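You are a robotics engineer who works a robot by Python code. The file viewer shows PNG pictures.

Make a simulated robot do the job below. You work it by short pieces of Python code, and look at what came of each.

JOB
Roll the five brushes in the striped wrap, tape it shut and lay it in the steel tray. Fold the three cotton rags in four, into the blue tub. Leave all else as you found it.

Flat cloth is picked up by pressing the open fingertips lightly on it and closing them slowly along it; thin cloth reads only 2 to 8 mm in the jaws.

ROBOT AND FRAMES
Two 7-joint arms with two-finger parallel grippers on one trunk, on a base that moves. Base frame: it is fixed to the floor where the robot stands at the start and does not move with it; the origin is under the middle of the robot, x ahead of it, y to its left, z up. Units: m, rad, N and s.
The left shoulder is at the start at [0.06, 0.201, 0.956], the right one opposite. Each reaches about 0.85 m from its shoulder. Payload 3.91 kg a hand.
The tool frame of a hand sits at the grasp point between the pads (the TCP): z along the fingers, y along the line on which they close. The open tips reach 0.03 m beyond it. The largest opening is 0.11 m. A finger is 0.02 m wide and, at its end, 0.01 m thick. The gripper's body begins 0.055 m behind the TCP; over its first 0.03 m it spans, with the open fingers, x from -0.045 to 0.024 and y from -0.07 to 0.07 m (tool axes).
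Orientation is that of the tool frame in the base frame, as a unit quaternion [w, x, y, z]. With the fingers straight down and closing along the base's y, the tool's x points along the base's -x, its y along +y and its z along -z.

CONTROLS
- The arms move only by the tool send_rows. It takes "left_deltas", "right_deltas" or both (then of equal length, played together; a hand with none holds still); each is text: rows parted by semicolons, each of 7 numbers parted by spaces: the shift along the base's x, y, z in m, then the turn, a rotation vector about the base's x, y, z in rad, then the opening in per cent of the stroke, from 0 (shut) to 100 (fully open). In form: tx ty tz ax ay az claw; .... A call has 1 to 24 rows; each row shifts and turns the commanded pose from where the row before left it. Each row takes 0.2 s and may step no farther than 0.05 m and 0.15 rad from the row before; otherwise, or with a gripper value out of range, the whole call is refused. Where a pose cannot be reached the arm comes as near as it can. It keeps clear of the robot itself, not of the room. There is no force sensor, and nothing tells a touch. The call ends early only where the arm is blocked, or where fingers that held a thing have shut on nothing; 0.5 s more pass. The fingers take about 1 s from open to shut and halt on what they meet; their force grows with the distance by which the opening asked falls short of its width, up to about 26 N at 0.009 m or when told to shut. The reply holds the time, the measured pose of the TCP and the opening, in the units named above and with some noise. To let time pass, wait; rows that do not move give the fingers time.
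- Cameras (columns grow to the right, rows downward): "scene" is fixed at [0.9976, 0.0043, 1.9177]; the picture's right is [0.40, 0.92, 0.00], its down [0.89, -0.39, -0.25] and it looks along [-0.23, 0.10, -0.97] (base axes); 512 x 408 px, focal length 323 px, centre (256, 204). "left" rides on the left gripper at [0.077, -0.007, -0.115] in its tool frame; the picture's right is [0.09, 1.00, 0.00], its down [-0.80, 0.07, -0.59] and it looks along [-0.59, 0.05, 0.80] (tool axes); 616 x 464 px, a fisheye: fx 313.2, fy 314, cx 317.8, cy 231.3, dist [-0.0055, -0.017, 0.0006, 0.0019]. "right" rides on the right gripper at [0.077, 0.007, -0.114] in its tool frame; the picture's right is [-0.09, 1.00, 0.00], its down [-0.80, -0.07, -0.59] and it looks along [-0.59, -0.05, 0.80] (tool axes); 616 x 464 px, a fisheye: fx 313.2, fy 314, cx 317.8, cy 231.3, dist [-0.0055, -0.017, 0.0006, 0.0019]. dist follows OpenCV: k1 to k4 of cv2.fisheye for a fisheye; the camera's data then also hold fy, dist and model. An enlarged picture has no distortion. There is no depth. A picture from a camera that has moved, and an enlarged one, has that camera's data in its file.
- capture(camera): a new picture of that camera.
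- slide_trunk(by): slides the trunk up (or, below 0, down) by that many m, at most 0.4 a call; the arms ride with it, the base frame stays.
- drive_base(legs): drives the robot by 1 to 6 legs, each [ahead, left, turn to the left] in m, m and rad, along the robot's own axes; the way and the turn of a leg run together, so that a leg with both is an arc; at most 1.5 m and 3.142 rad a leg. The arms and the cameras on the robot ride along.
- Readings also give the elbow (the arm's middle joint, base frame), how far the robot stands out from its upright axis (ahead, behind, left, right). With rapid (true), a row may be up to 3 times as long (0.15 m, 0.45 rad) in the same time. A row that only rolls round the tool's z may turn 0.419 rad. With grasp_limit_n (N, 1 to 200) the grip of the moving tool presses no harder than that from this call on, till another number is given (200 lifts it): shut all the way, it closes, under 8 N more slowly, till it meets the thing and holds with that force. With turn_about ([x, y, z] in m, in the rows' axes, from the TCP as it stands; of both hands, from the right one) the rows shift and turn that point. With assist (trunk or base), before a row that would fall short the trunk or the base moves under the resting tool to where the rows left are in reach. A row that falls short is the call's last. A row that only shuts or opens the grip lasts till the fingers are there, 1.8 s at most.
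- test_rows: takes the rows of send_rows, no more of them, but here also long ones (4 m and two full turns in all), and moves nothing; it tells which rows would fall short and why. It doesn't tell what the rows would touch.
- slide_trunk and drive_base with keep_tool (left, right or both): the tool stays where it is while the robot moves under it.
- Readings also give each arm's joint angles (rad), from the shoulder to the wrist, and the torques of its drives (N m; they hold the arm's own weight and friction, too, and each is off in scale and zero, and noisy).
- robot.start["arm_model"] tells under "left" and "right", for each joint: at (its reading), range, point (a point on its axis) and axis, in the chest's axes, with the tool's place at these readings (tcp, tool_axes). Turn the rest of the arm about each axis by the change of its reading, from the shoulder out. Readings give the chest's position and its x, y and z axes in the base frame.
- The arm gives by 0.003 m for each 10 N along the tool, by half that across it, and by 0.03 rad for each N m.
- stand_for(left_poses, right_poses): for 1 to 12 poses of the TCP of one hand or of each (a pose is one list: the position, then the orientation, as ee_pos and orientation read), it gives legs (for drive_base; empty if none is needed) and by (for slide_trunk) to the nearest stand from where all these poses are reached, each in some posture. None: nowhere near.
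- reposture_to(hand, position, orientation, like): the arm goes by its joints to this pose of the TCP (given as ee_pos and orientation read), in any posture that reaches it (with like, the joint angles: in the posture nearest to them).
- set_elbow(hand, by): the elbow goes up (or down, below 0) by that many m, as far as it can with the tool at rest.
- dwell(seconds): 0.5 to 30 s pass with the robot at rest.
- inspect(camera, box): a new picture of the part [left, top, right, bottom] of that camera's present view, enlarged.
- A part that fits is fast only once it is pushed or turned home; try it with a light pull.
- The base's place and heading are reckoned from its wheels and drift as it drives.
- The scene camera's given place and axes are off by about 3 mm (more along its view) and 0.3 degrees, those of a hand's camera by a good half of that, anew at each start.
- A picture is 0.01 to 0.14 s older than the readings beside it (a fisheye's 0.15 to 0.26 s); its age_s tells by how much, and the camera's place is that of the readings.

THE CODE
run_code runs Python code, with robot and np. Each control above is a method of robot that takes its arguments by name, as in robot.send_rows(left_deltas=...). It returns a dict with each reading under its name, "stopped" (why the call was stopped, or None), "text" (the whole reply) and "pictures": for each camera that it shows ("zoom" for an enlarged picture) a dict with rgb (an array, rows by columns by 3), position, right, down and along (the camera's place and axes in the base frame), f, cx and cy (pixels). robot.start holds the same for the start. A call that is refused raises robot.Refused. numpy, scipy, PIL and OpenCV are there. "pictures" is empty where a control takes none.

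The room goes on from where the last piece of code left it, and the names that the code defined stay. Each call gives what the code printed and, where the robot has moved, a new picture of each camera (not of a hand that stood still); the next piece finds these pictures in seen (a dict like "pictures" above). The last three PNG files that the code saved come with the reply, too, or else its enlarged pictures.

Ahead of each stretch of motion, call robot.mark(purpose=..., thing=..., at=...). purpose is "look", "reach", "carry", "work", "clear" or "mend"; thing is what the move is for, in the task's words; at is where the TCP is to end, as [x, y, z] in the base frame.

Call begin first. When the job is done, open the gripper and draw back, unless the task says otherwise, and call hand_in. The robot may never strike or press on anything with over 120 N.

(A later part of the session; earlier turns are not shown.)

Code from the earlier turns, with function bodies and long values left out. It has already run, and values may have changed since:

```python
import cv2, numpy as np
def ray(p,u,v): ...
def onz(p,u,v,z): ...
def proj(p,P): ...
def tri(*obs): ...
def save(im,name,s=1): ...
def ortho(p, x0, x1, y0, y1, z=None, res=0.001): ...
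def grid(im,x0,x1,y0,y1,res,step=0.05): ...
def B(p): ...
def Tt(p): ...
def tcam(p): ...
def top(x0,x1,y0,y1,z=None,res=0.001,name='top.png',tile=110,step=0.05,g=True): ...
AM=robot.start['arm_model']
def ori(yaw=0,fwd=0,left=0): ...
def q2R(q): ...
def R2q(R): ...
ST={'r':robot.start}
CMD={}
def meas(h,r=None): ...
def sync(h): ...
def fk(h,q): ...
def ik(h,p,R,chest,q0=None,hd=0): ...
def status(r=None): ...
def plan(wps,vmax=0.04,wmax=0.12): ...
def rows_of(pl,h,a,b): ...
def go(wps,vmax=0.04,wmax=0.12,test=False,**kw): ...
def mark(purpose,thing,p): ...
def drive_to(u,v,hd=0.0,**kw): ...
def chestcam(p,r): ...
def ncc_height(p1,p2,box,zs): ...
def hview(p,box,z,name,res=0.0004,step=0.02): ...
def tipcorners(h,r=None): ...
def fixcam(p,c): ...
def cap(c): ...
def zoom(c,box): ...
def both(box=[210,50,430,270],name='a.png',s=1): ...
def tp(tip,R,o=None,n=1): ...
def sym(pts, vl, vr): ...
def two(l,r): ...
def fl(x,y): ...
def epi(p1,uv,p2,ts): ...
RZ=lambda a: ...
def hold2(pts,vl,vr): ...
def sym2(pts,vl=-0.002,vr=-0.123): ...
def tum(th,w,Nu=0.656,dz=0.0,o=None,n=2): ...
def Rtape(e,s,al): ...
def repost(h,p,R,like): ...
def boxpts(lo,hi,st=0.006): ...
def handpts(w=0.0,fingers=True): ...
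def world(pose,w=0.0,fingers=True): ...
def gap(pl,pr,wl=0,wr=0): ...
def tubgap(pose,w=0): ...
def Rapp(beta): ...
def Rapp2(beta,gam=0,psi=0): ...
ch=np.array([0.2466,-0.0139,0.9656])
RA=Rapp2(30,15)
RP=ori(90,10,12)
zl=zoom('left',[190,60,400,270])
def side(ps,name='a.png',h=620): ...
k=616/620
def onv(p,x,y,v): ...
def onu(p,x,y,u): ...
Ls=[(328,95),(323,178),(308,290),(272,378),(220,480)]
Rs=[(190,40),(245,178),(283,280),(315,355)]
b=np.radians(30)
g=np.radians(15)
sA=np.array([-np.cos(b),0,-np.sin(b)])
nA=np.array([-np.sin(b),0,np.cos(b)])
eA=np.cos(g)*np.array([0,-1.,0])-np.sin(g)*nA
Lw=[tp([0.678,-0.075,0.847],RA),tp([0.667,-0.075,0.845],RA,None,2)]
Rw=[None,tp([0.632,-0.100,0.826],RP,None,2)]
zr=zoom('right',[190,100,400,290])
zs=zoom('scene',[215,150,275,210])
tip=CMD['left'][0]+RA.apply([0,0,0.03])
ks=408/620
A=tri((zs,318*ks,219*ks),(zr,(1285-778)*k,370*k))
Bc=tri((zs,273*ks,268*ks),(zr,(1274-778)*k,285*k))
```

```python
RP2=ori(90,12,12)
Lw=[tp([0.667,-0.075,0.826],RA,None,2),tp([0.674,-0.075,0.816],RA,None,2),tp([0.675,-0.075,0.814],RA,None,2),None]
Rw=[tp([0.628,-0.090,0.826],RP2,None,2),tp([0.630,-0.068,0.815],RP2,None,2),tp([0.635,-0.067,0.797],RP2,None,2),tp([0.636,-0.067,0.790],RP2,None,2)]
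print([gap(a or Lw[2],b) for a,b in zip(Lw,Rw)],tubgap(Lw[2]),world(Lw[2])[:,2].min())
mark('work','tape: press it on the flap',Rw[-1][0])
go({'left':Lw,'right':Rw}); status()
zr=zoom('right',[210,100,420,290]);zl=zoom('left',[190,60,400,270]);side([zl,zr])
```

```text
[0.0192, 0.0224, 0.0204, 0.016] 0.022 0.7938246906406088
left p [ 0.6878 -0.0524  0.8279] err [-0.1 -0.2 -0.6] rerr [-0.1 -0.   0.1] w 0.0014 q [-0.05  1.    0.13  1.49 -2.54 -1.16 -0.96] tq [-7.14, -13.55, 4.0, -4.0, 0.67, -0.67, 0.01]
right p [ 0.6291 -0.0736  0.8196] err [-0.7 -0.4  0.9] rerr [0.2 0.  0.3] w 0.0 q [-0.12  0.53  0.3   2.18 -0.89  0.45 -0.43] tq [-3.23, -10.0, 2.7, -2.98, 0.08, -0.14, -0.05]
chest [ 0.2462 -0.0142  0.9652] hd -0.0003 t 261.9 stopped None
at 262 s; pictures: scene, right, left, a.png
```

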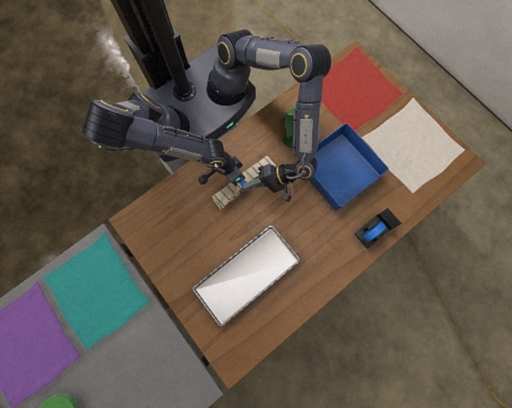

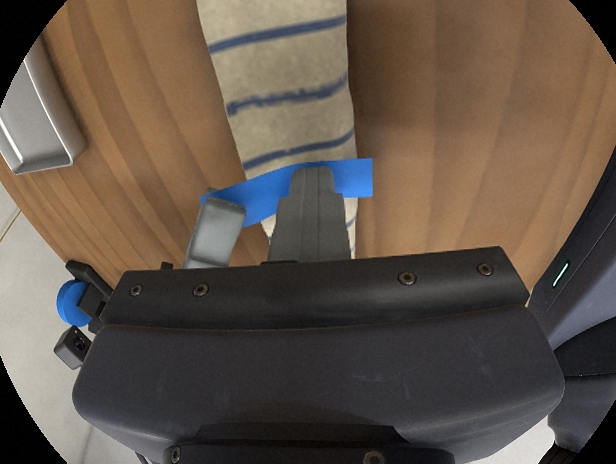

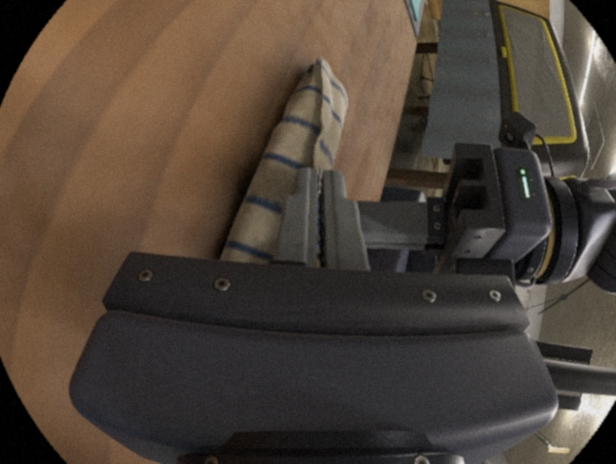

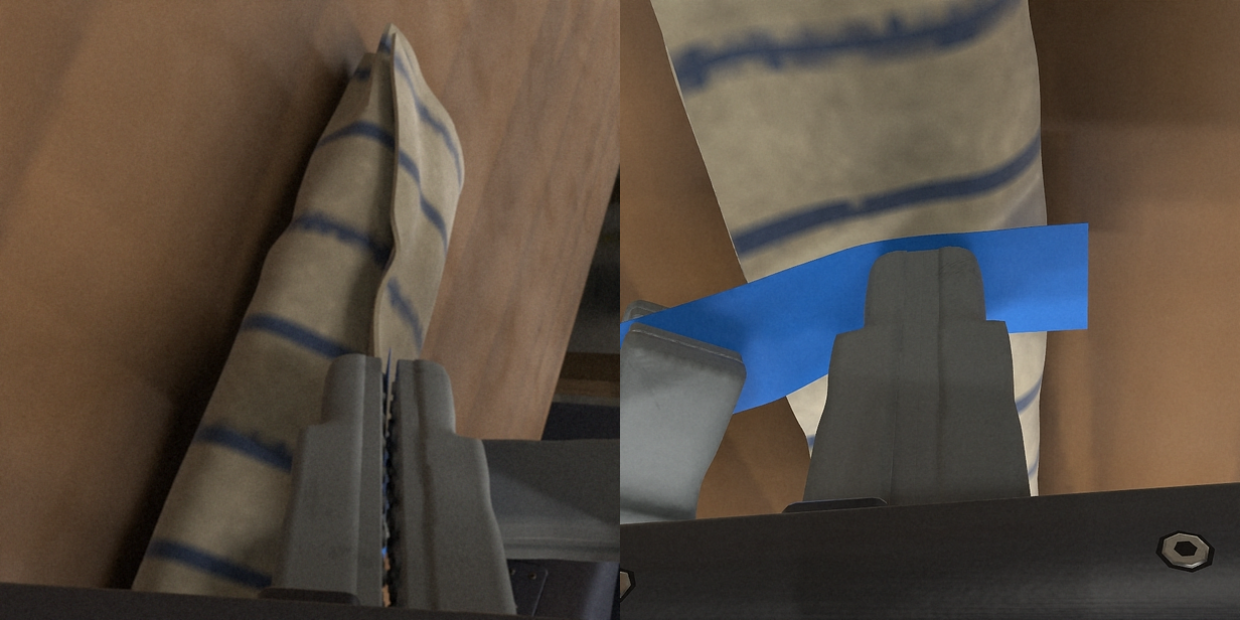

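```python
def avg(h,n=6):
    E=[];Q=[]
    for i in range(n):
        ST['r']=robot.capture(camera='scene'); E.append(meas(h)[0]-CMD[h][0]); 
        kk=[x for x in ST['r'] if h in x and 'torq' in x][0]; Q.append(ST['r'][kk])
    print(h,'err',(np.mean(E,0)*1000).round(1),'tq',np.mean(Q,0).round(2))
avg('right')
az=RA.apply([0,0,1.])
t0=np.array([0.675,-0.075,0.814])
Lw=[tp(t0,RA,0.014,3),tp(t0-0.02*az+[0.006,0,-0.004],RA,0.016,2),tp(t0-0.05*az+[0.008,0,0],RA,0.016,1),tp([0.735,0.0,0.87],RA,0.016)]
print([tubgap(w,0.016) for w in Lw],[world(w,0.016)[:,2].min().round(3) for w in Lw])
mark('clear','tape strip',Lw[-1][0])
try: go({'left':Lw})
except RuntimeError: sync('left')
status()
zr=zoom('right',[190,90,420,290]);zl=zoom('left',[150,40,400,270]);side([zl,zr])
```

```text
Traceback (most recent call last):
  File "code104", line 7, in <module>
    avg('right')
    ~~~^^^^^^^^^
  File "code104", line 4, in avg
    ST['r']=robot.capture(camera='scene'); E.append(meas(h)[0]-CMD[h][0]);
                                                    ~~~~^^^
  File "code7", line 15, in meas
    r=r or ST['r']; return Tt(r[h+'_ee_pos']),RTr.inv()*q2R(r[h+'_orientation']),r[h+'_width']
                              ~^^^^^^^^^^^^^
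KeyError: 'right_ee_pos'
at 262 s; pictures: none, as the robot has not moved
```

```python
print(list(ST['r'].keys()))
az=RA.apply([0,0,1.])
t0=np.array([0.675,-0.075,0.814])
Lw=[tp(t0,RA,0.014,3),tp(t0-0.02*az+[0.006,0,-0.004],RA,0.016,2),tp(t0-0.05*az+[0.008,0,0],RA,0.016,1),tp([0.725,-0.005,0.87],RA,0.016)]
print([tubgap(w,0.016) for w in Lw],[world(w,0.016)[:,2].min().round(3) for w in Lw])
mark('clear','tape strip',Lw[-1][0])
try: go({'left':Lw})
except RuntimeError: sync('left')
status()
zr=zoom('right',[190,90,420,290]);zl=zoom('left',[150,40,400,270]);side([zl,zr])
```

```text
['stopped', 'text', 'taken', 'pictures']
[0.022, 0.024, 0.04, 0.028] [np.float64(0.794), np.float64(0.8), np.float64(0.818), np.float64(0.85)]
left p [0.7379 0.0179 0.8838] err [-0.   0.  -0.7] rerr [-0.   0.3  0.2] w 0.017 q [-0.02  0.93  0.04  1.29 -2.56 -1.46 -0.9 ] tq [-7.16, -13.82, 3.25, -3.85, 0.57, -0.54, -0.07]
right p [ 0.6293 -0.0737  0.8193] err [-0.5 -0.5  0.6] rerr [0.2 0.  0.1] w 0.0 q [-0.12  0.53  0.3   2.18 -0.88  0.46 -0.44] tq [-3.39, -10.1, 2.7, -3.69, -0.09, -0.33, -0.05]
chest [ 0.2461 -0.0141  0.9647] hd -0.0003 t 265.2 stopped None
at 265 s; pictures: scene, left, a.png
```

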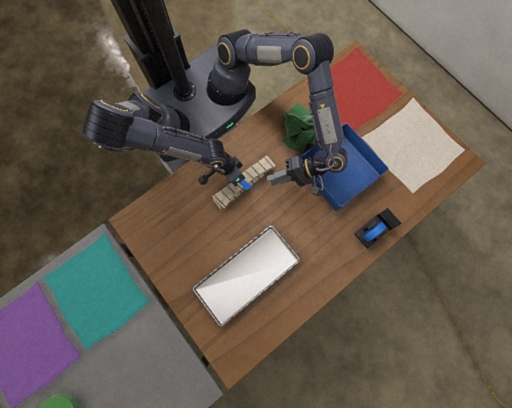

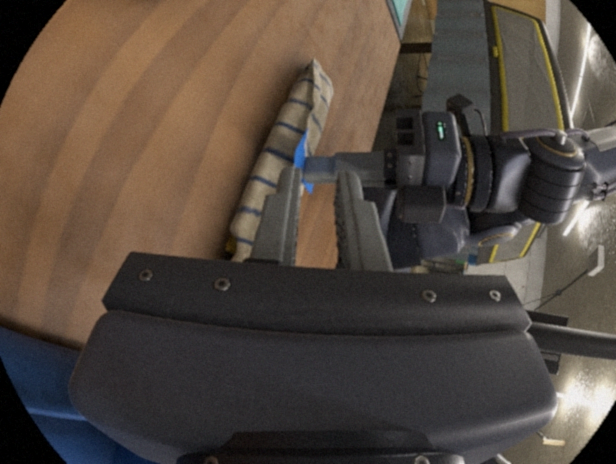

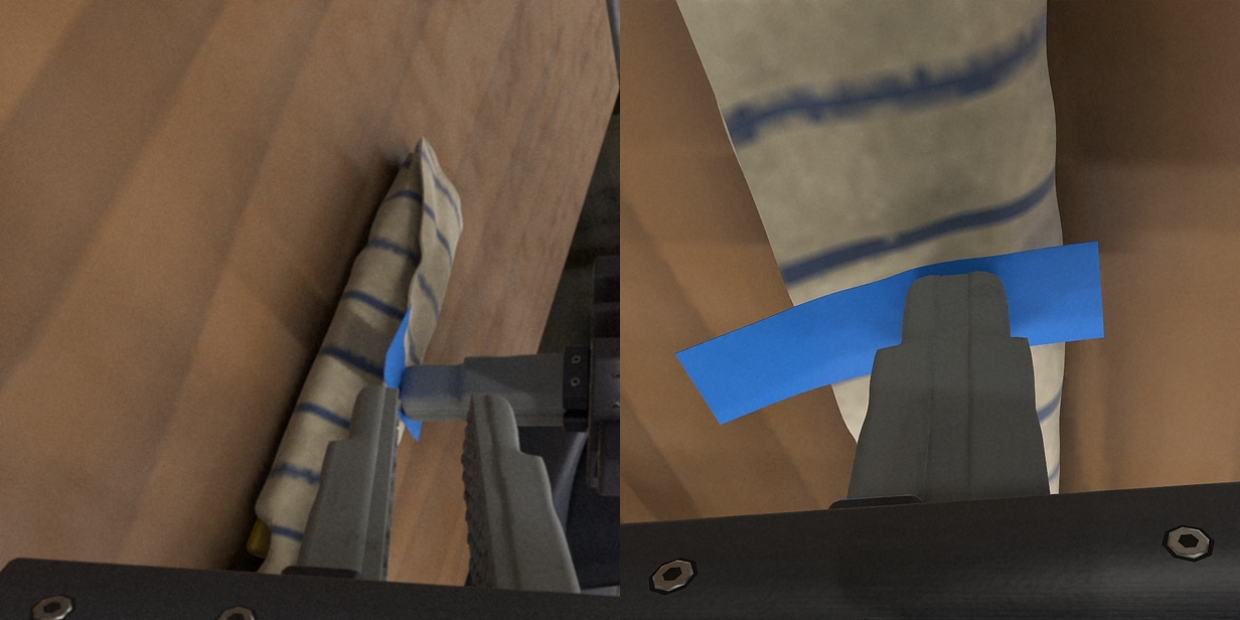

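```python
zl=zoom('left',[200,195,290,285]);zs=zoom('scene',[235,145,285,195]);side([zl,zs])
z2=zoom('left',[150,40,400,270])
print(onu(z2,258*k,540*k,0.675).round(3), onz(z2,258*k,540*k,0.77).round(3))
```

```text
[0.675 0.025 0.777] [0.668 0.023 0.77 ]
at 266 s; pictures: a.png
```

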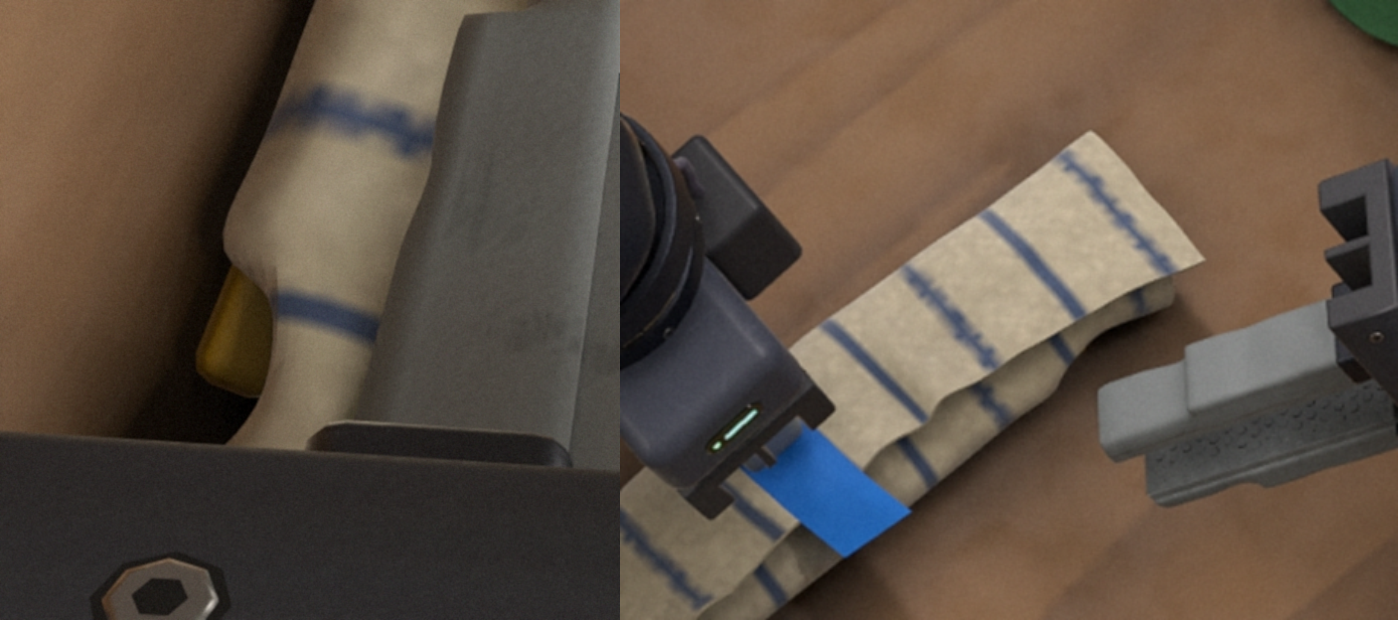

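```python
zr=zoom('right',[190,90,420,290])
print(zs['rgb'].shape)
ks=408/620
f1=tri((zs,(910-620)*ks,512*ks),(zr,(720-620)*k,424*k)); f2=tri((zs,(846-620)*ks,557*ks),(zr,(677-620)*k,353*k))
print(f1,f2)
print('zs width',zs['rgb'].shape, 'side scale', 620/zs['rgb'].shape[0])
for nm,(x,y) in dict(e1=(795,305),e2=(830,385),n1=(1098,242),n2=(1103,337),f1=(720,424),f2=(677,353)).items():
    print(nm,onz(zr,(x-620)*k,y*k,0.790).round(4))
top(0.58,0.72,-0.22,0.10,0.788,0.0003,'top.png',step=0.02)
```

```text
(408, 512, 3)
(array([ 0.6864, -0.054 ,  0.8154]), [0.001, 0.001]) (array([ 0.6859, -0.0772,  0.8171]), [0.0012, 0.0012])
zs width (408, 512, 3) side scale 1.5196078431372548
e1 [ 0.6737 -0.0688  0.79  ]
e2 [ 0.672  -0.0429  0.79  ]
n1 [ 0.6059 -0.0875  0.79  ]
n2 [ 0.6042 -0.0634  0.79  ]
f1 [ 0.7101 -0.0238  0.79  ]
f2 [ 0.7115 -0.0512  0.79  ]
at 266 s; pictures: top.png
```

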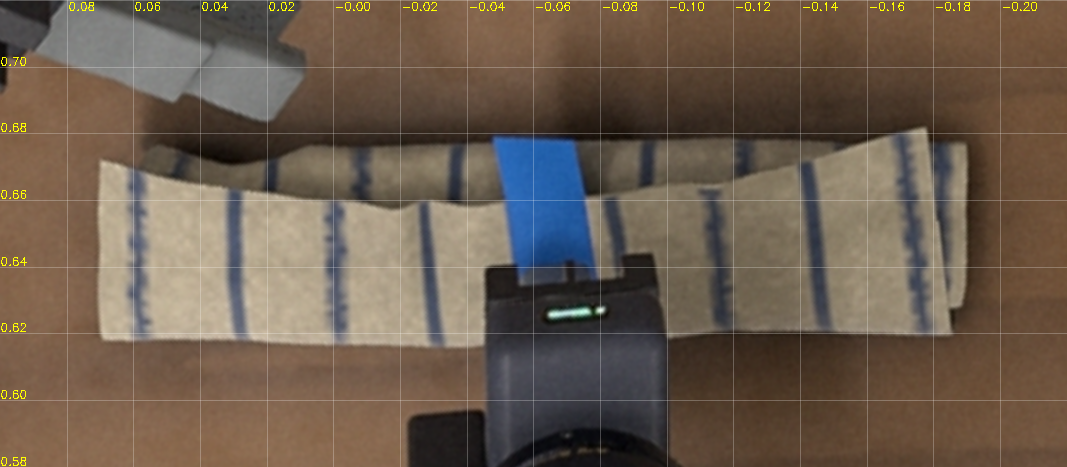

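```python
RV=ori(90,0,4)
Rw=[tp([0.634,-0.068,0.803],RP2,0.0,2),tp([0.640,-0.067,0.826],ori(90,6,8),0.03,2),tp([0.646,-0.066,0.830],RV,0.070,3)]
print([gap(CMD['left'],w,0.016,w[2]) for w in Rw])
mark('work','tape: fold its ends round the roll',Rw[-1][0])
go({'right':Rw},grasp_limit_n=3); status()
zr=zoom('right',[190,70,430,280]);zl=zoom('left',[170,50,390,270]);side([zl,zr])
```

```text
[0.0664, 0.0582, 0.045]
left p [0.738  0.0178 0.8838] err [ 0.1 -0.  -0.7] rerr [-0.   0.3  0.2] w 0.017 q [-0.02  0.93  0.04  1.29 -2.56 -1.46 -0.9 ] tq [-7.05, -14.17, 3.53, -3.99, 0.6, -0.6, -0.04]
right p [ 0.6451 -0.0679  0.8599] err [-0.9  0.2 -0. ] rerr [-0.  -0.1  0.1] w 0.0694 q [-0.1   0.59  0.44  1.9  -0.62  0.94 -0.65] tq [-4.29, -11.78, 3.28, -4.42, -0.06, -0.11, -0.03]
chest [ 0.2463 -0.0141  0.9647] hd -0.0003 t 268.2 stopped None
at 268 s; pictures: scene, right, a.png
```

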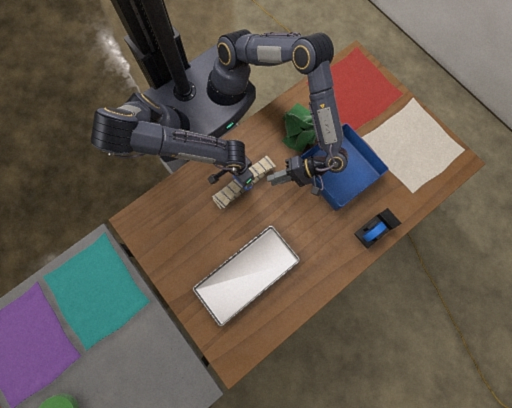

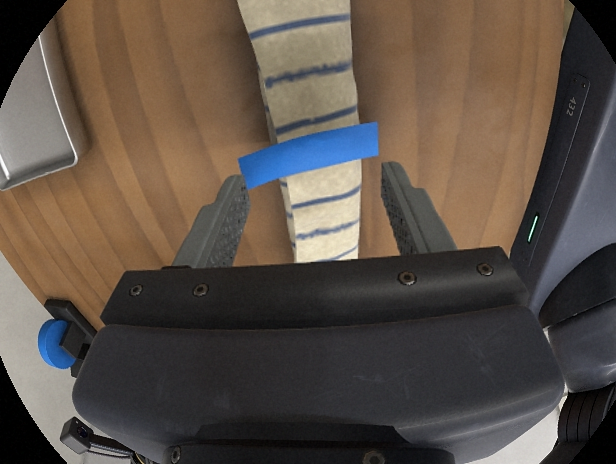

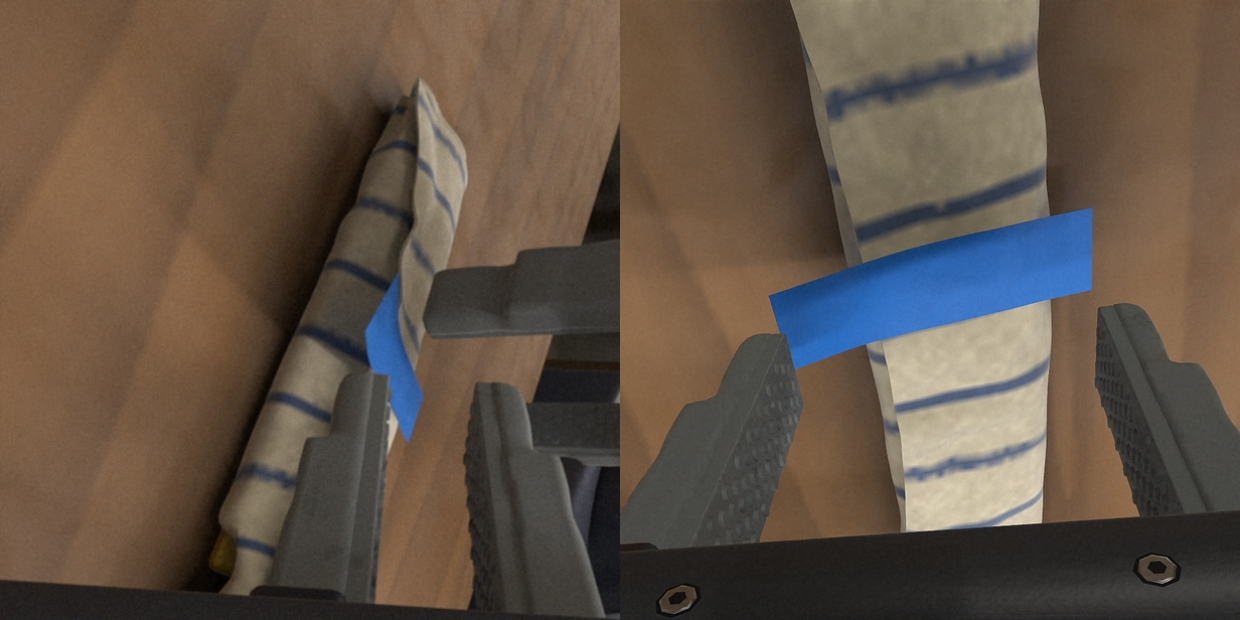

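```python
for a,b_ in [((365,331),(769,296)),((371,367),(797,368)),((423,401),(1092,208)),((410,441),(1091,290))]:
    X,e=tri((zl,a[0]*k,a[1]*k),(zr,(b_[0]-620)*k,b_[1]*k)); print(X.round(4),e)
print('far side',[onz(zr,(x-620)*k,y*k,0.775).round(4) for x,y in [(845,258),(870,375)]])
print('near side',[onz(zr,(x-620)*k,y*k,0.776).round(4) for x,y in [(1047,200),(1052,320)]])
print('flap edge',[onz(zr,(x-620)*k,y*k,0.793).round(4) for x,y in [(861,263),(885,340)]])
```

```text
[ 0.686  -0.0666  0.8028] [0.0077, 0.0077]
[ 0.6834 -0.0508  0.8104] [0.0049, 0.0049]
[ 0.6032 -0.08    0.7822] [0.0007, 0.0007]
[ 0.6037 -0.058   0.7844] [0.0006, 0.0006]
far side [array([ 0.6743, -0.0695,  0.775 ]), array([ 0.6737, -0.0283,  0.775 ])]
near side [array([ 0.6151, -0.0816,  0.776 ]), array([ 0.6135, -0.044 ,  0.776 ])]
flap edge [array([ 0.6668, -0.0754,  0.793 ]), array([ 0.6639, -0.0514,  0.793 ])]
at 268 s; pictures: none, as the robot has not moved
```

```python
for a,b_ in [((400,272),(769,296)),((365,331),(797,368))]:
    X,e=tri((zl,a[0]*k,a[1]*k),(zr,(b_[0]-620)*k,b_[1]*k)); print(X.round(4),e)
```

```text
[ 0.6873 -0.0791  0.8147] [0.0008, 0.0008]
[ 0.6869 -0.0556  0.8099] [0.001, 0.001]
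at 268 s; pictures: none, as the robot has not moved
```

```python
RV=ori(90,0,0)
Rw=[tp([0.645,-0.068,0.812],RV,0.070,2),tp([0.645,-0.068,0.790],RV,0.070,3),tp([0.645,-0.068,0.767],RV,0.070,3)]
print([gap(CMD['left'],w,0.016,w[2]) for w in Rw])
mark('work','tape: fold its ends round the roll',Rw[-1][0])
go({'right':Rw}); status()
zr=zoom('right',[190,70,430,280]);zl=zoom('left',[170,50,390,270]);side([zl,zr])
```

```text
[0.0326, 0.0312, 0.0312]
left p [0.738  0.0179 0.8838] err [ 0.1  0.1 -0.7] rerr [-0.   0.3  0.2] w 0.017 q [-0.02  0.93  0.04  1.29 -2.56 -1.46 -0.9 ] tq [-7.37, -14.03, 3.38, -3.82, 0.61, -0.61, -0.07]
right p [ 0.6442 -0.0686  0.7969] err [-0.8 -0.6 -0.1] rerr [0.2 0.1 0. ] w 0.0694 q [-0.16  0.73  0.33  1.93 -0.76  0.82 -0.53] tq [-4.09, -13.66, 3.48, -3.46, -0.06, -0.17, -0.01]
chest [ 0.2464 -0.014   0.9647] hd -0.0003 t 270.1 stopped None
at 270 s; pictures: scene, right, a.png
```

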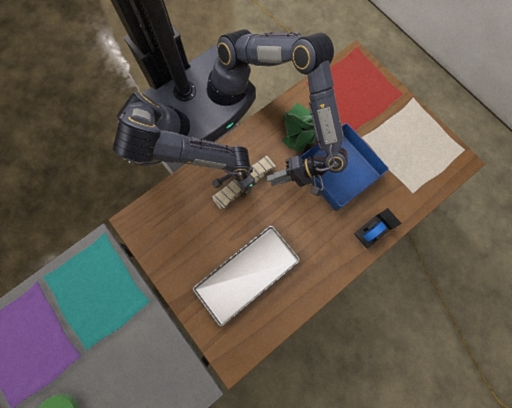

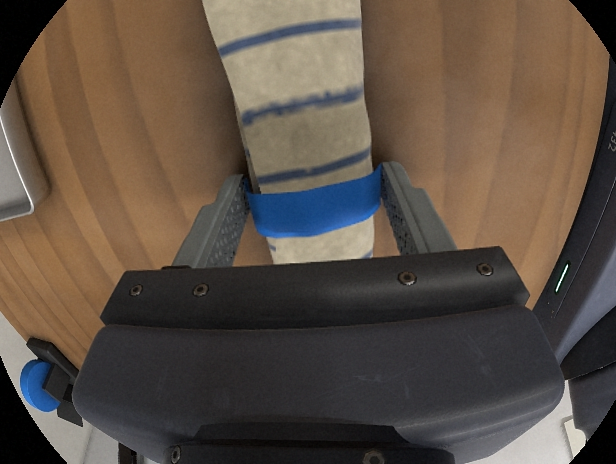

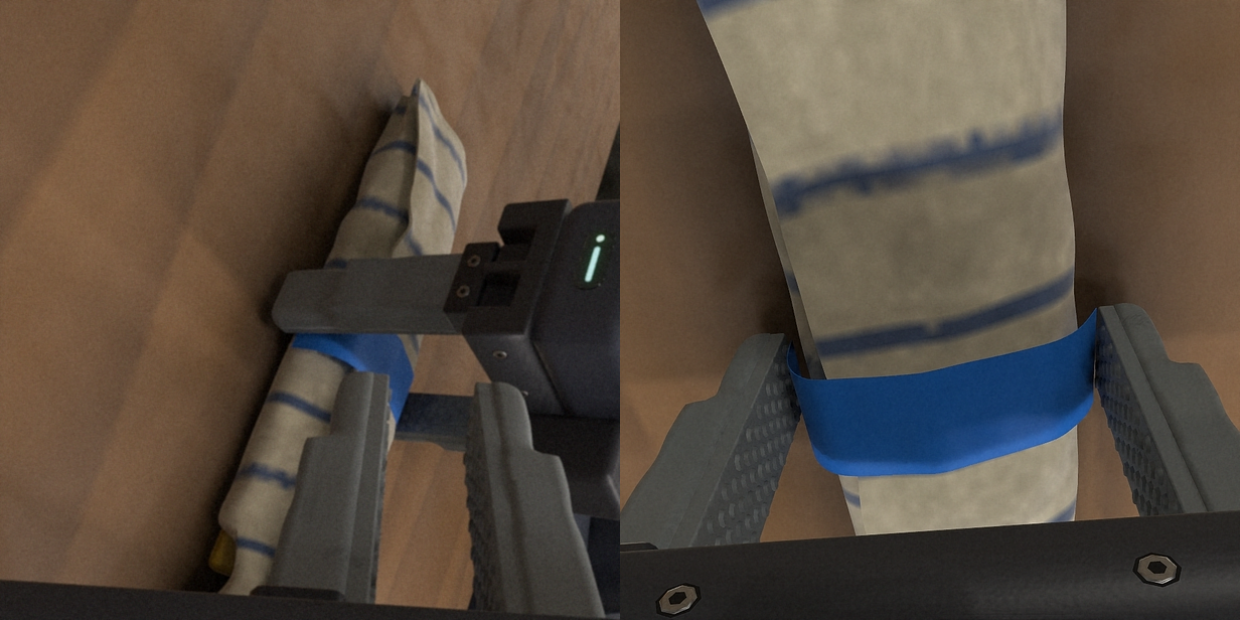

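```python
Rw=[tp([0.651,-0.068,0.767],RV,0.058,4),tp([0.651,-0.068,0.767],RV,0.040,4),tp([0.651,-0.068,0.767],RV,0.025,3),tp([0.651,-0.068,0.767],RV,0.025,3)]
mark('work','tape: press it on both sides of the seam',Rw[-1][0])
go({'right':Rw},grasp_limit_n=3); status()
zr=zoom('right',[200,90,420,280]);zl=zoom('left',[170,50,390,270]);side([zl,zr])
```

```text
left p [0.738  0.0179 0.8837] err [ 0.1  0.1 -0.8] rerr [-0.   0.3  0.2] w 0.017 q [-0.02  0.93  0.04  1.29 -2.56 -1.46 -0.9 ] tq [-7.2, -13.83, 3.45, -3.69, 0.59, -0.57, -0.05]
right p [ 0.6504 -0.0681  0.7975] err [-0.6 -0.1  0.5] rerr [-0.  -0.   0.1] w 0.0452 q [-0.16  0.74  0.33  1.91 -0.76  0.84 -0.54] tq [-4.33, -13.17, 3.58, -3.54, 0.06, 0.01, -0.03]
chest [ 0.2464 -0.014   0.9647] hd -0.0003 t 276.1 stopped None
at 276 s; pictures: scene, right, a.png
```

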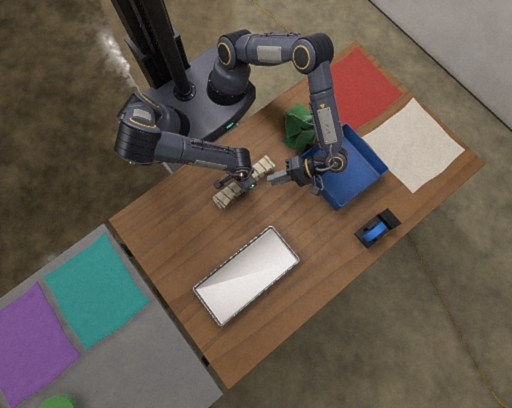

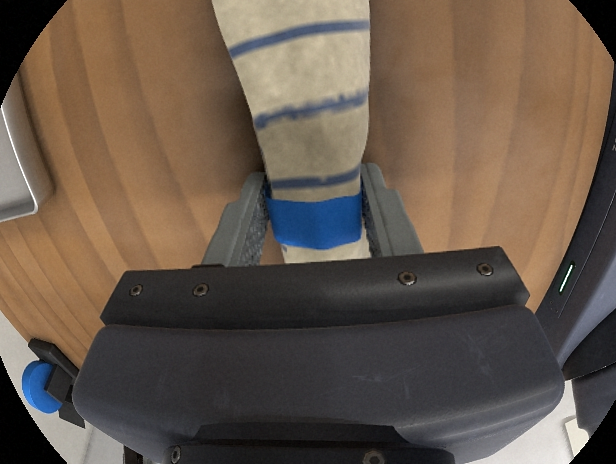

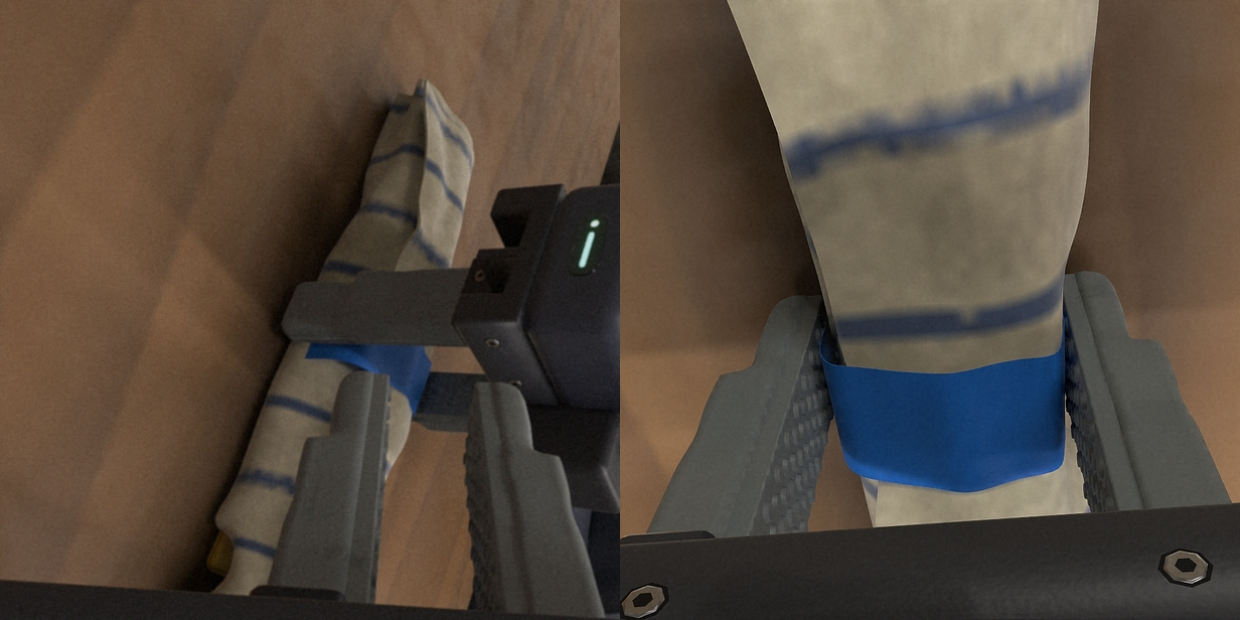

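```python
print(onu(zl,305*k,358*k,0.6735).round(4),onu(zl,350*k,364*k,0.672).round(4))
z3=zoom('left',[255,140,335,220]);z4=zoom('right',[245,170,325,250]);side([z3,z4])
for z in (0.762,0.767,0.772,0.777,0.782,0.787,0.792): print(z,(proj(z3,[0.6735,-0.056,z])/k).round())
```

```text
[ 0.6735 -0.0539  0.7752] [ 0.672  -0.0531  0.7952]
0.762 [ 15. 157.]
0.767 [ 48. 158.]
0.772 [ 81. 159.]
0.777 [114. 161.]
0.782 [149. 162.]
0.787 [184. 163.]
0.792 [219. 165.]
at 276 s; pictures: a.png
```

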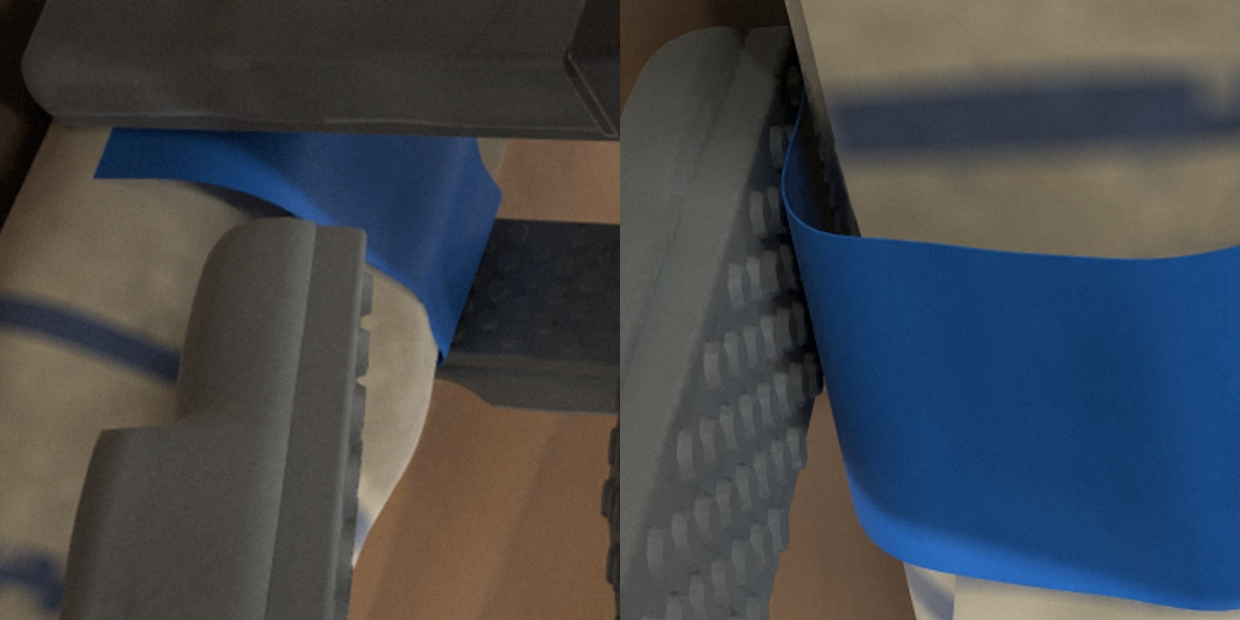

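```python
Rw=[tp([0.649,-0.068,0.767],RV,0.080,3),tp([0.649,-0.070,0.815],RV,0.080,3)]
mark('clear','taped roll',Rw[-1][0])
try: go({'right':Rw})
except RuntimeError: sync('right')
status()
zr=zoom('right',[220,90,400,250]);zl=zoom('left',[220,90,360,230]);side([zl,zr])
```

```text
left p [0.7379 0.018  0.8838] err [-0.   0.1 -0.7] rerr [-0.   0.3  0.2] w 0.017 q [-0.02  0.93  0.04  1.29 -2.56 -1.46 -0.9 ] tq [-7.41, -13.6, 3.38, -4.21, 0.6, -0.57, -0.02]
right p [ 0.6488 -0.0705  0.8455] err [-0.2 -0.5  0.5] rerr [-0.1  0.1  0.1] w 0.0802 q [-0.16  0.63  0.39  1.89 -0.67  0.96 -0.61] tq [-3.79, -11.82, 3.65, -4.67, 0.08, 0.03, -0.08]
chest [ 0.2463 -0.0141  0.9647] hd -0.0003 t 278.3 stopped None
at 278 s; pictures: scene, right, a.png
```

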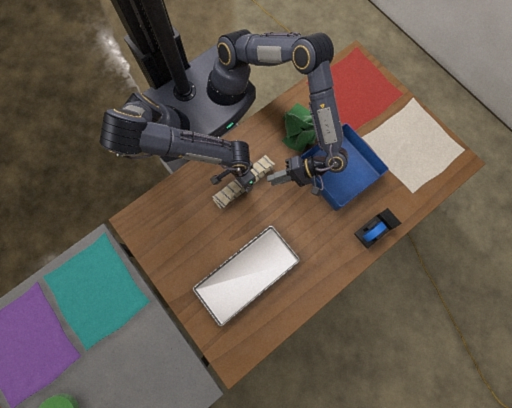

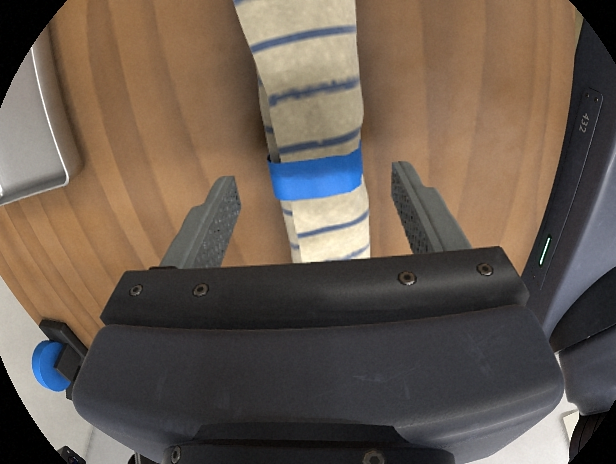

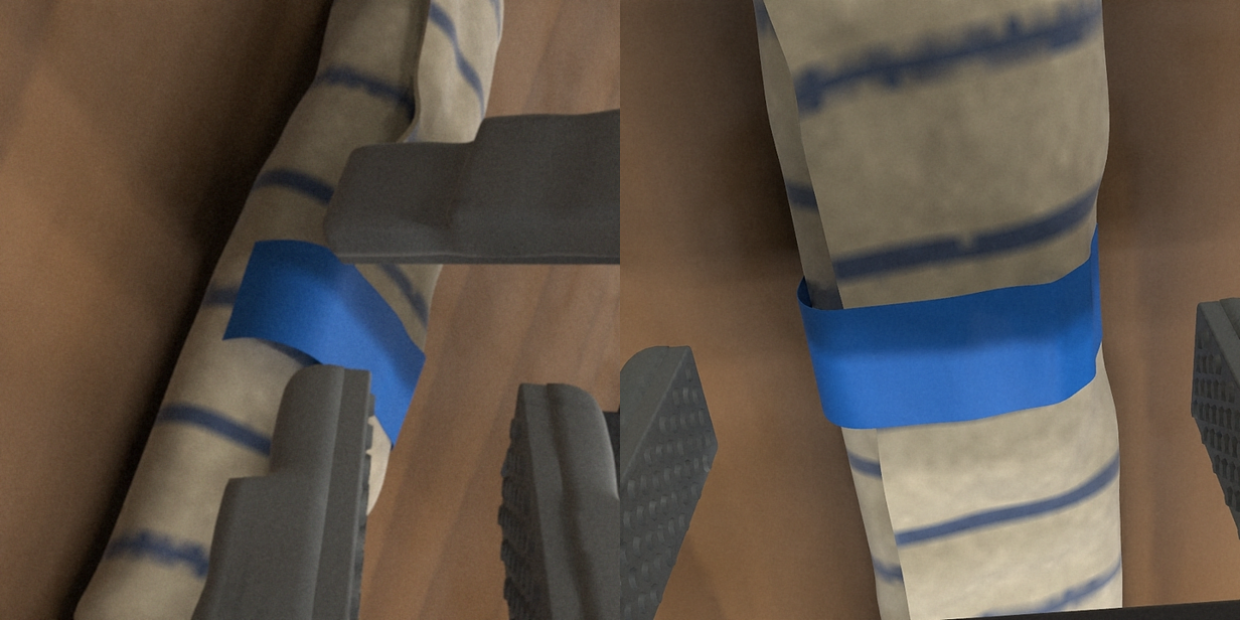

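```python
print('v of stripes',[onz(zr,(x-620)*k,y*k,0.785).round(4) for x,y in [(868,465),(800,195),(885,570)]])
for v,P in [(-0.0355,[(165,412),(200,420),(240,433),(268,445)]),(-0.093,[(258,180),(290,180),(330,192)]),(-0.122,[(320,77),(360,85),(410,105)])]:
    print(v,[onv(zl,x*k,y*k,v).round(4).tolist() for x,y in P])
print('tape left edge',[onv(zl,x*k,y*k,-0.0545).round(4).tolist() for x,y in [(224,338),(260,338),(290,347),(318,361)]])
print('tape right edge',[onv(zl,x*k,y*k,-0.0785).round(4).tolist() for x,y in [(256,242),(290,239),(325,247),(355,265),(390,310),(424,356)]])
```

```text
v of stripes [array([ 0.6692, -0.0358,  0.785 ]), array([ 0.6731, -0.0941,  0.785 ]), array([ 0.6694, -0.0067,  0.785 ])]
-0.0355 [[0.6743, -0.0355, 0.7677], [0.672, -0.0355, 0.7757], [0.6678, -0.0355, 0.7836], [0.6635, -0.0355, 0.7882]]
-0.093 [[0.6779, -0.093, 0.7695], [0.6775, -0.093, 0.7781], [0.6733, -0.093, 0.7864]]
-0.122 [[0.6774, -0.122, 0.7741], [0.6741, -0.122, 0.7832], [0.6672, -0.122, 0.793]]
tape left edge [[0.674, -0.0545, 0.7748], [0.6745, -0.0545, 0.785], [0.6716, -0.0545, 0.791], [0.6667, -0.0545, 0.7952]]
tape right edge [[0.6751, -0.0785, 0.7735], [0.676, -0.0785, 0.7834], [0.6732, -0.0785, 0.791], [0.6672, -0.0785, 0.7953], [0.651, -0.0785, 0.7958], [0.6327, -0.0785, 0.7959]]
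at 278 s; pictures: none, as the robot has not moved
```

```python
z3=zoom('left',[200,205,280,285]);z4=zoom('scene',[245,148,285,188]);side([z3,z4])
print(np.round(z3['position'],3))
```

```text
[0.851 0.06  0.953]
at 278 s; pictures: a.png
```

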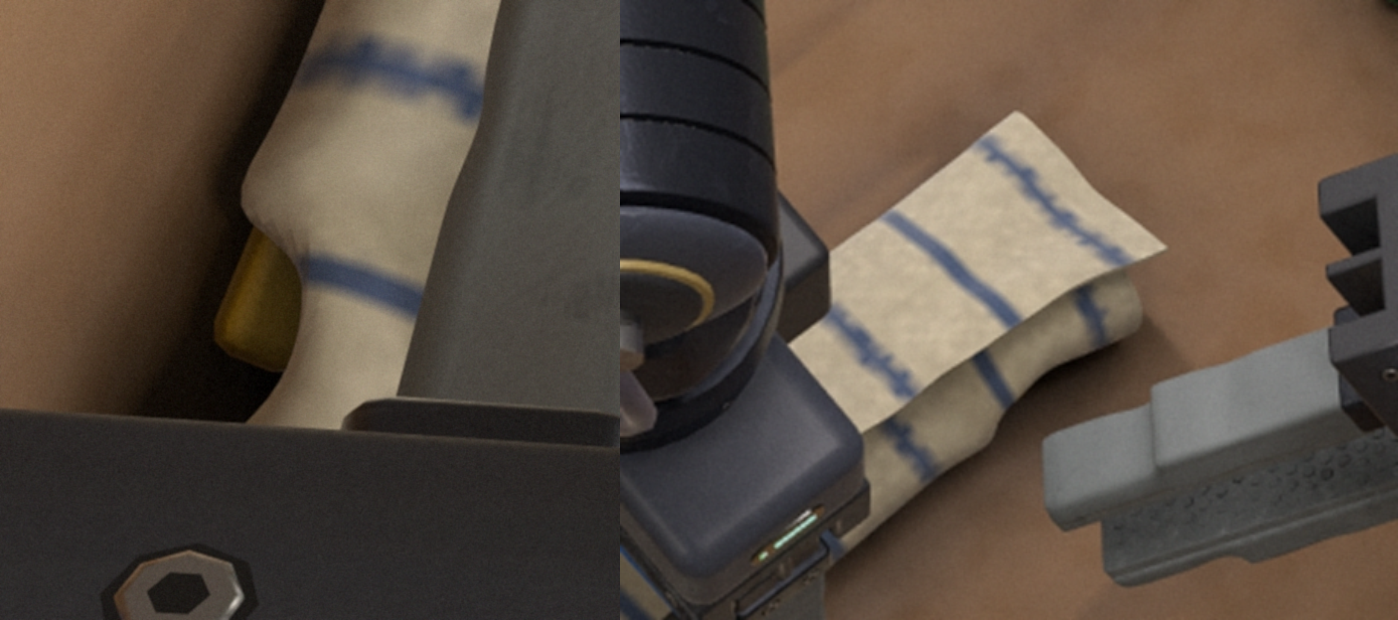

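```python
print(AM['left']['range'])
RS=ori(90,-32,0); dS=RS.apply([0,0,1.])
S=np.array([0.669,-0.0665,0.7875])
Lw=[tp([0.745,0.04,0.905],RA,0.02),tp([0.755,0.07,0.935],RA,0.02),None,None]
Rw=[tp([0.660,-0.068,0.822],ori(90,-10,0),0.05,2),tp(S-0.025*dS,RS,0.0,3),tp(S-0.006*dS,RS,0.0,2),tp(S,RS,0.0,2)]
print([gap(a or Lw[1],b_,0.02,b_[2]) for a,b_ in zip(Lw,Rw)],tubgap(Lw[0]))
q=np.array(ST['r']['right_joint angles'])
for w in Rw:
    q,e=ik('right',w[0],w[1],ch,q); print(q.round(2),e)
q=np.array(ST['r']['left_joint angles'])
for w in Lw[:2]:
    q,e=ik('left',w[0],w[1],ch,q); print(q.round(2),e)
r_=go({'left':Lw,'right':Rw},test=True)
```

```text
[[-2.25147, 2.25147], [-1.46608, 2.05949], [-2.56563, 2.56563], [0.03491, 2.6529], [-2.86234, 2.86234], [-2.00713, 2.00713], [-3.00197, 3.00197]]
[0.0648, 0.0787, 0.0729, 0.0702] 0.04
[-0.11  0.74  0.42  1.69 -0.55  1.16 -0.74] 0.0
[-0.06  1.03  0.42  1.26 -0.41  1.59 -0.91] 0.0
[-0.05  1.04  0.42  1.32 -0.42  1.53 -0.9 ] 0.0
[-0.05  1.04  0.42  1.33 -0.42  1.51 -0.9 ] 0.0
[ 0.03  0.91  0.02  1.16 -2.58 -1.62 -0.86] 0.0
[ 0.06  0.89  0.01  1.06 -2.59 -1.73 -0.83] 0.0
10 rows: every row is in reach
at 278 s; pictures: scene
```

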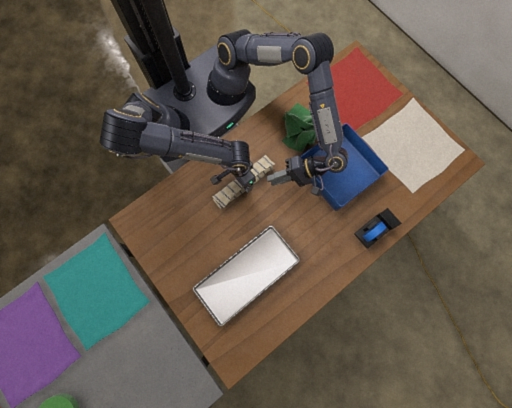

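```python
Rw=[tp([0.660,-0.068,0.822],ori(90,-10,0),0.04,2),tp(S-0.025*dS,RS,0.0,3),tp(S-0.006*dS,RS,0.0,3),tp(S,RS,0.0,3)]
mark('work','tape: press it down over the seam',Rw[-1][0])
go({'left':Lw,'right':Rw},grasp_limit_n=20); status()
zr=zoom('right',[220,90,400,250]);zl=zoom('left',[230,90,350,210]);side([zl,zr])
```

```text
left p [0.7682 0.0927 0.949 ] err [ 0.3 -0.1 -0.5] rerr [-0.   0.3  0.2] w 0.0201 q [ 0.06  0.88  0.    1.07 -2.58 -1.73 -0.83] tq [-7.45, -14.03, 2.94, -4.84, 0.62, -0.56, -0.03]
right p [ 0.6839 -0.0663  0.8129] err [-1.   0.2 -0. ] rerr [ 0.2 -0.2  0.1] w 0.0 q [-0.05  1.03  0.42  1.35 -0.42  1.51 -0.9 ] tq [-5.56, -17.71, 4.73, -3.59, 0.46, 0.36, -0.08]
chest [ 0.2468 -0.0139  0.9652] hd -0.0003 t 281.0 stopped None
at 281 s; pictures: scene, right, left, a.png
```

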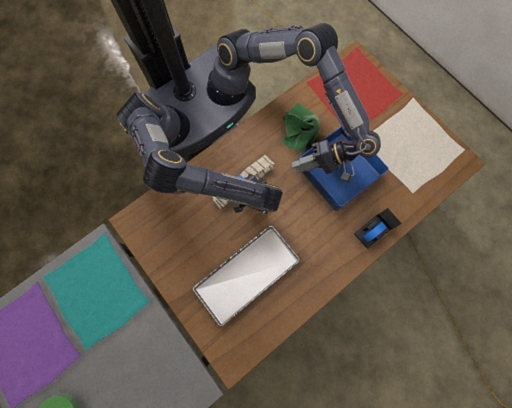

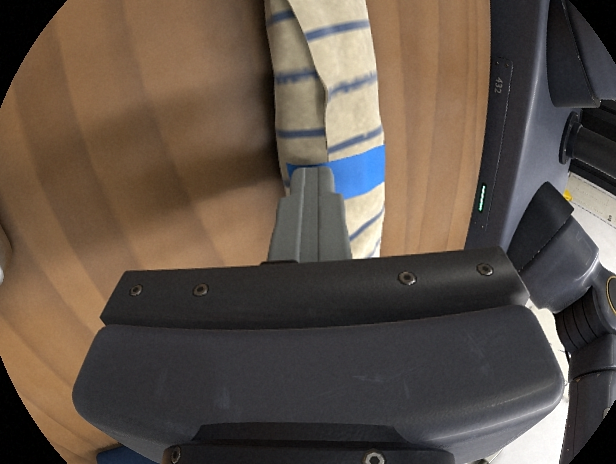

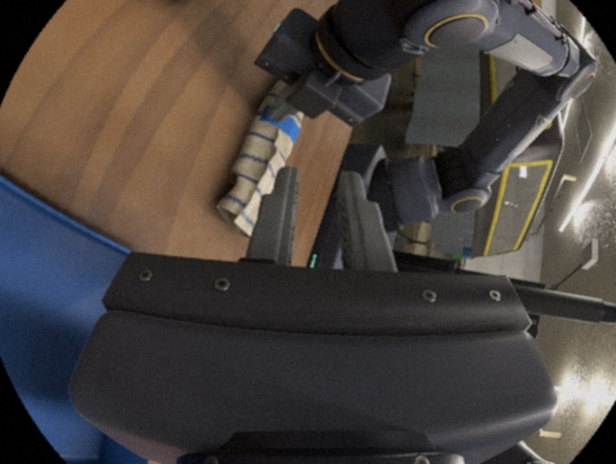

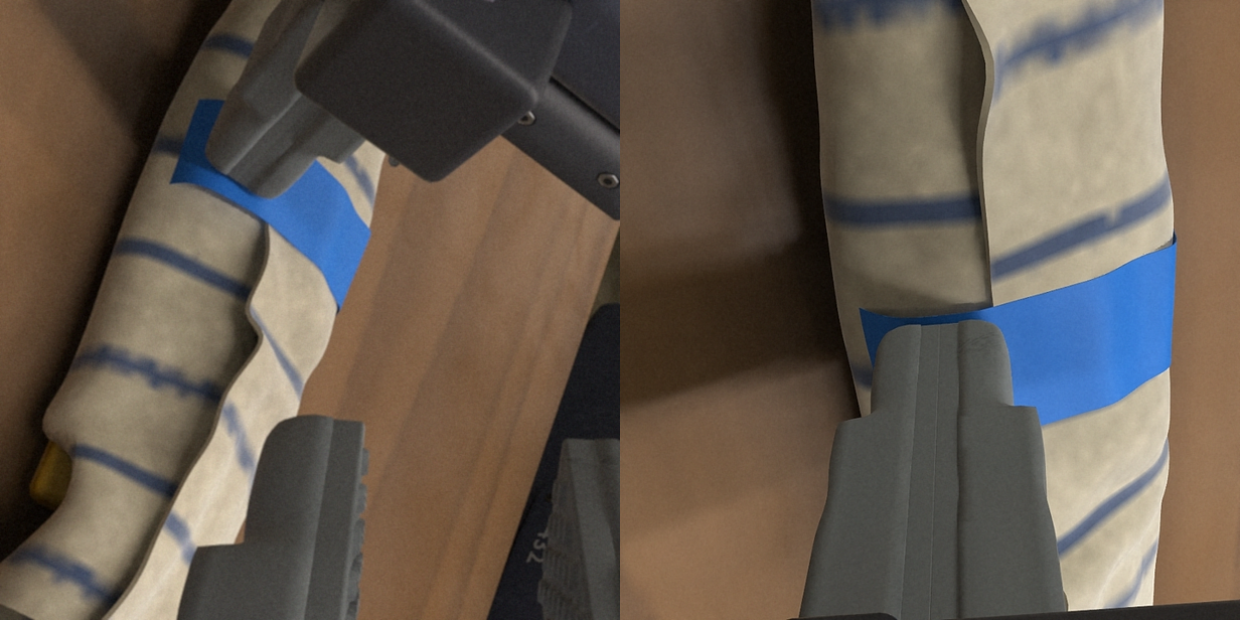

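```python
go({'right':[tp(S+0.003*dS+[0,0,-0.0005],RS,0.0,2),(None,None,None,2)]}); status()
zr=zoom('right',[220,90,400,250]);zl=zoom('left',[230,90,350,210]);side([zl,zr])
```

```text
left p [0.7681 0.0928 0.9491] err [ 0.2 -0.1 -0.4] rerr [-0.   0.3  0.2] w 0.0201 q [ 0.06  0.88  0.    1.07 -2.58 -1.73 -0.83] tq [-7.3, -14.46, 2.74, -4.66, 0.64, -0.52, -0.04]
right p [ 0.6835 -0.0662  0.8101] err [0.1 0.3 0.2] rerr [ 0.2 -0.2  0.1] w 0.0 q [-0.05  1.04  0.42  1.35 -0.42  1.5  -0.9 ] tq [-5.57, -17.33, 4.49, -3.66, 0.41, 0.42, -0.02]
chest [ 0.2468 -0.0139  0.9652] hd -0.0003 t 281.9 stopped None
at 282 s; pictures: scene, a.png
```

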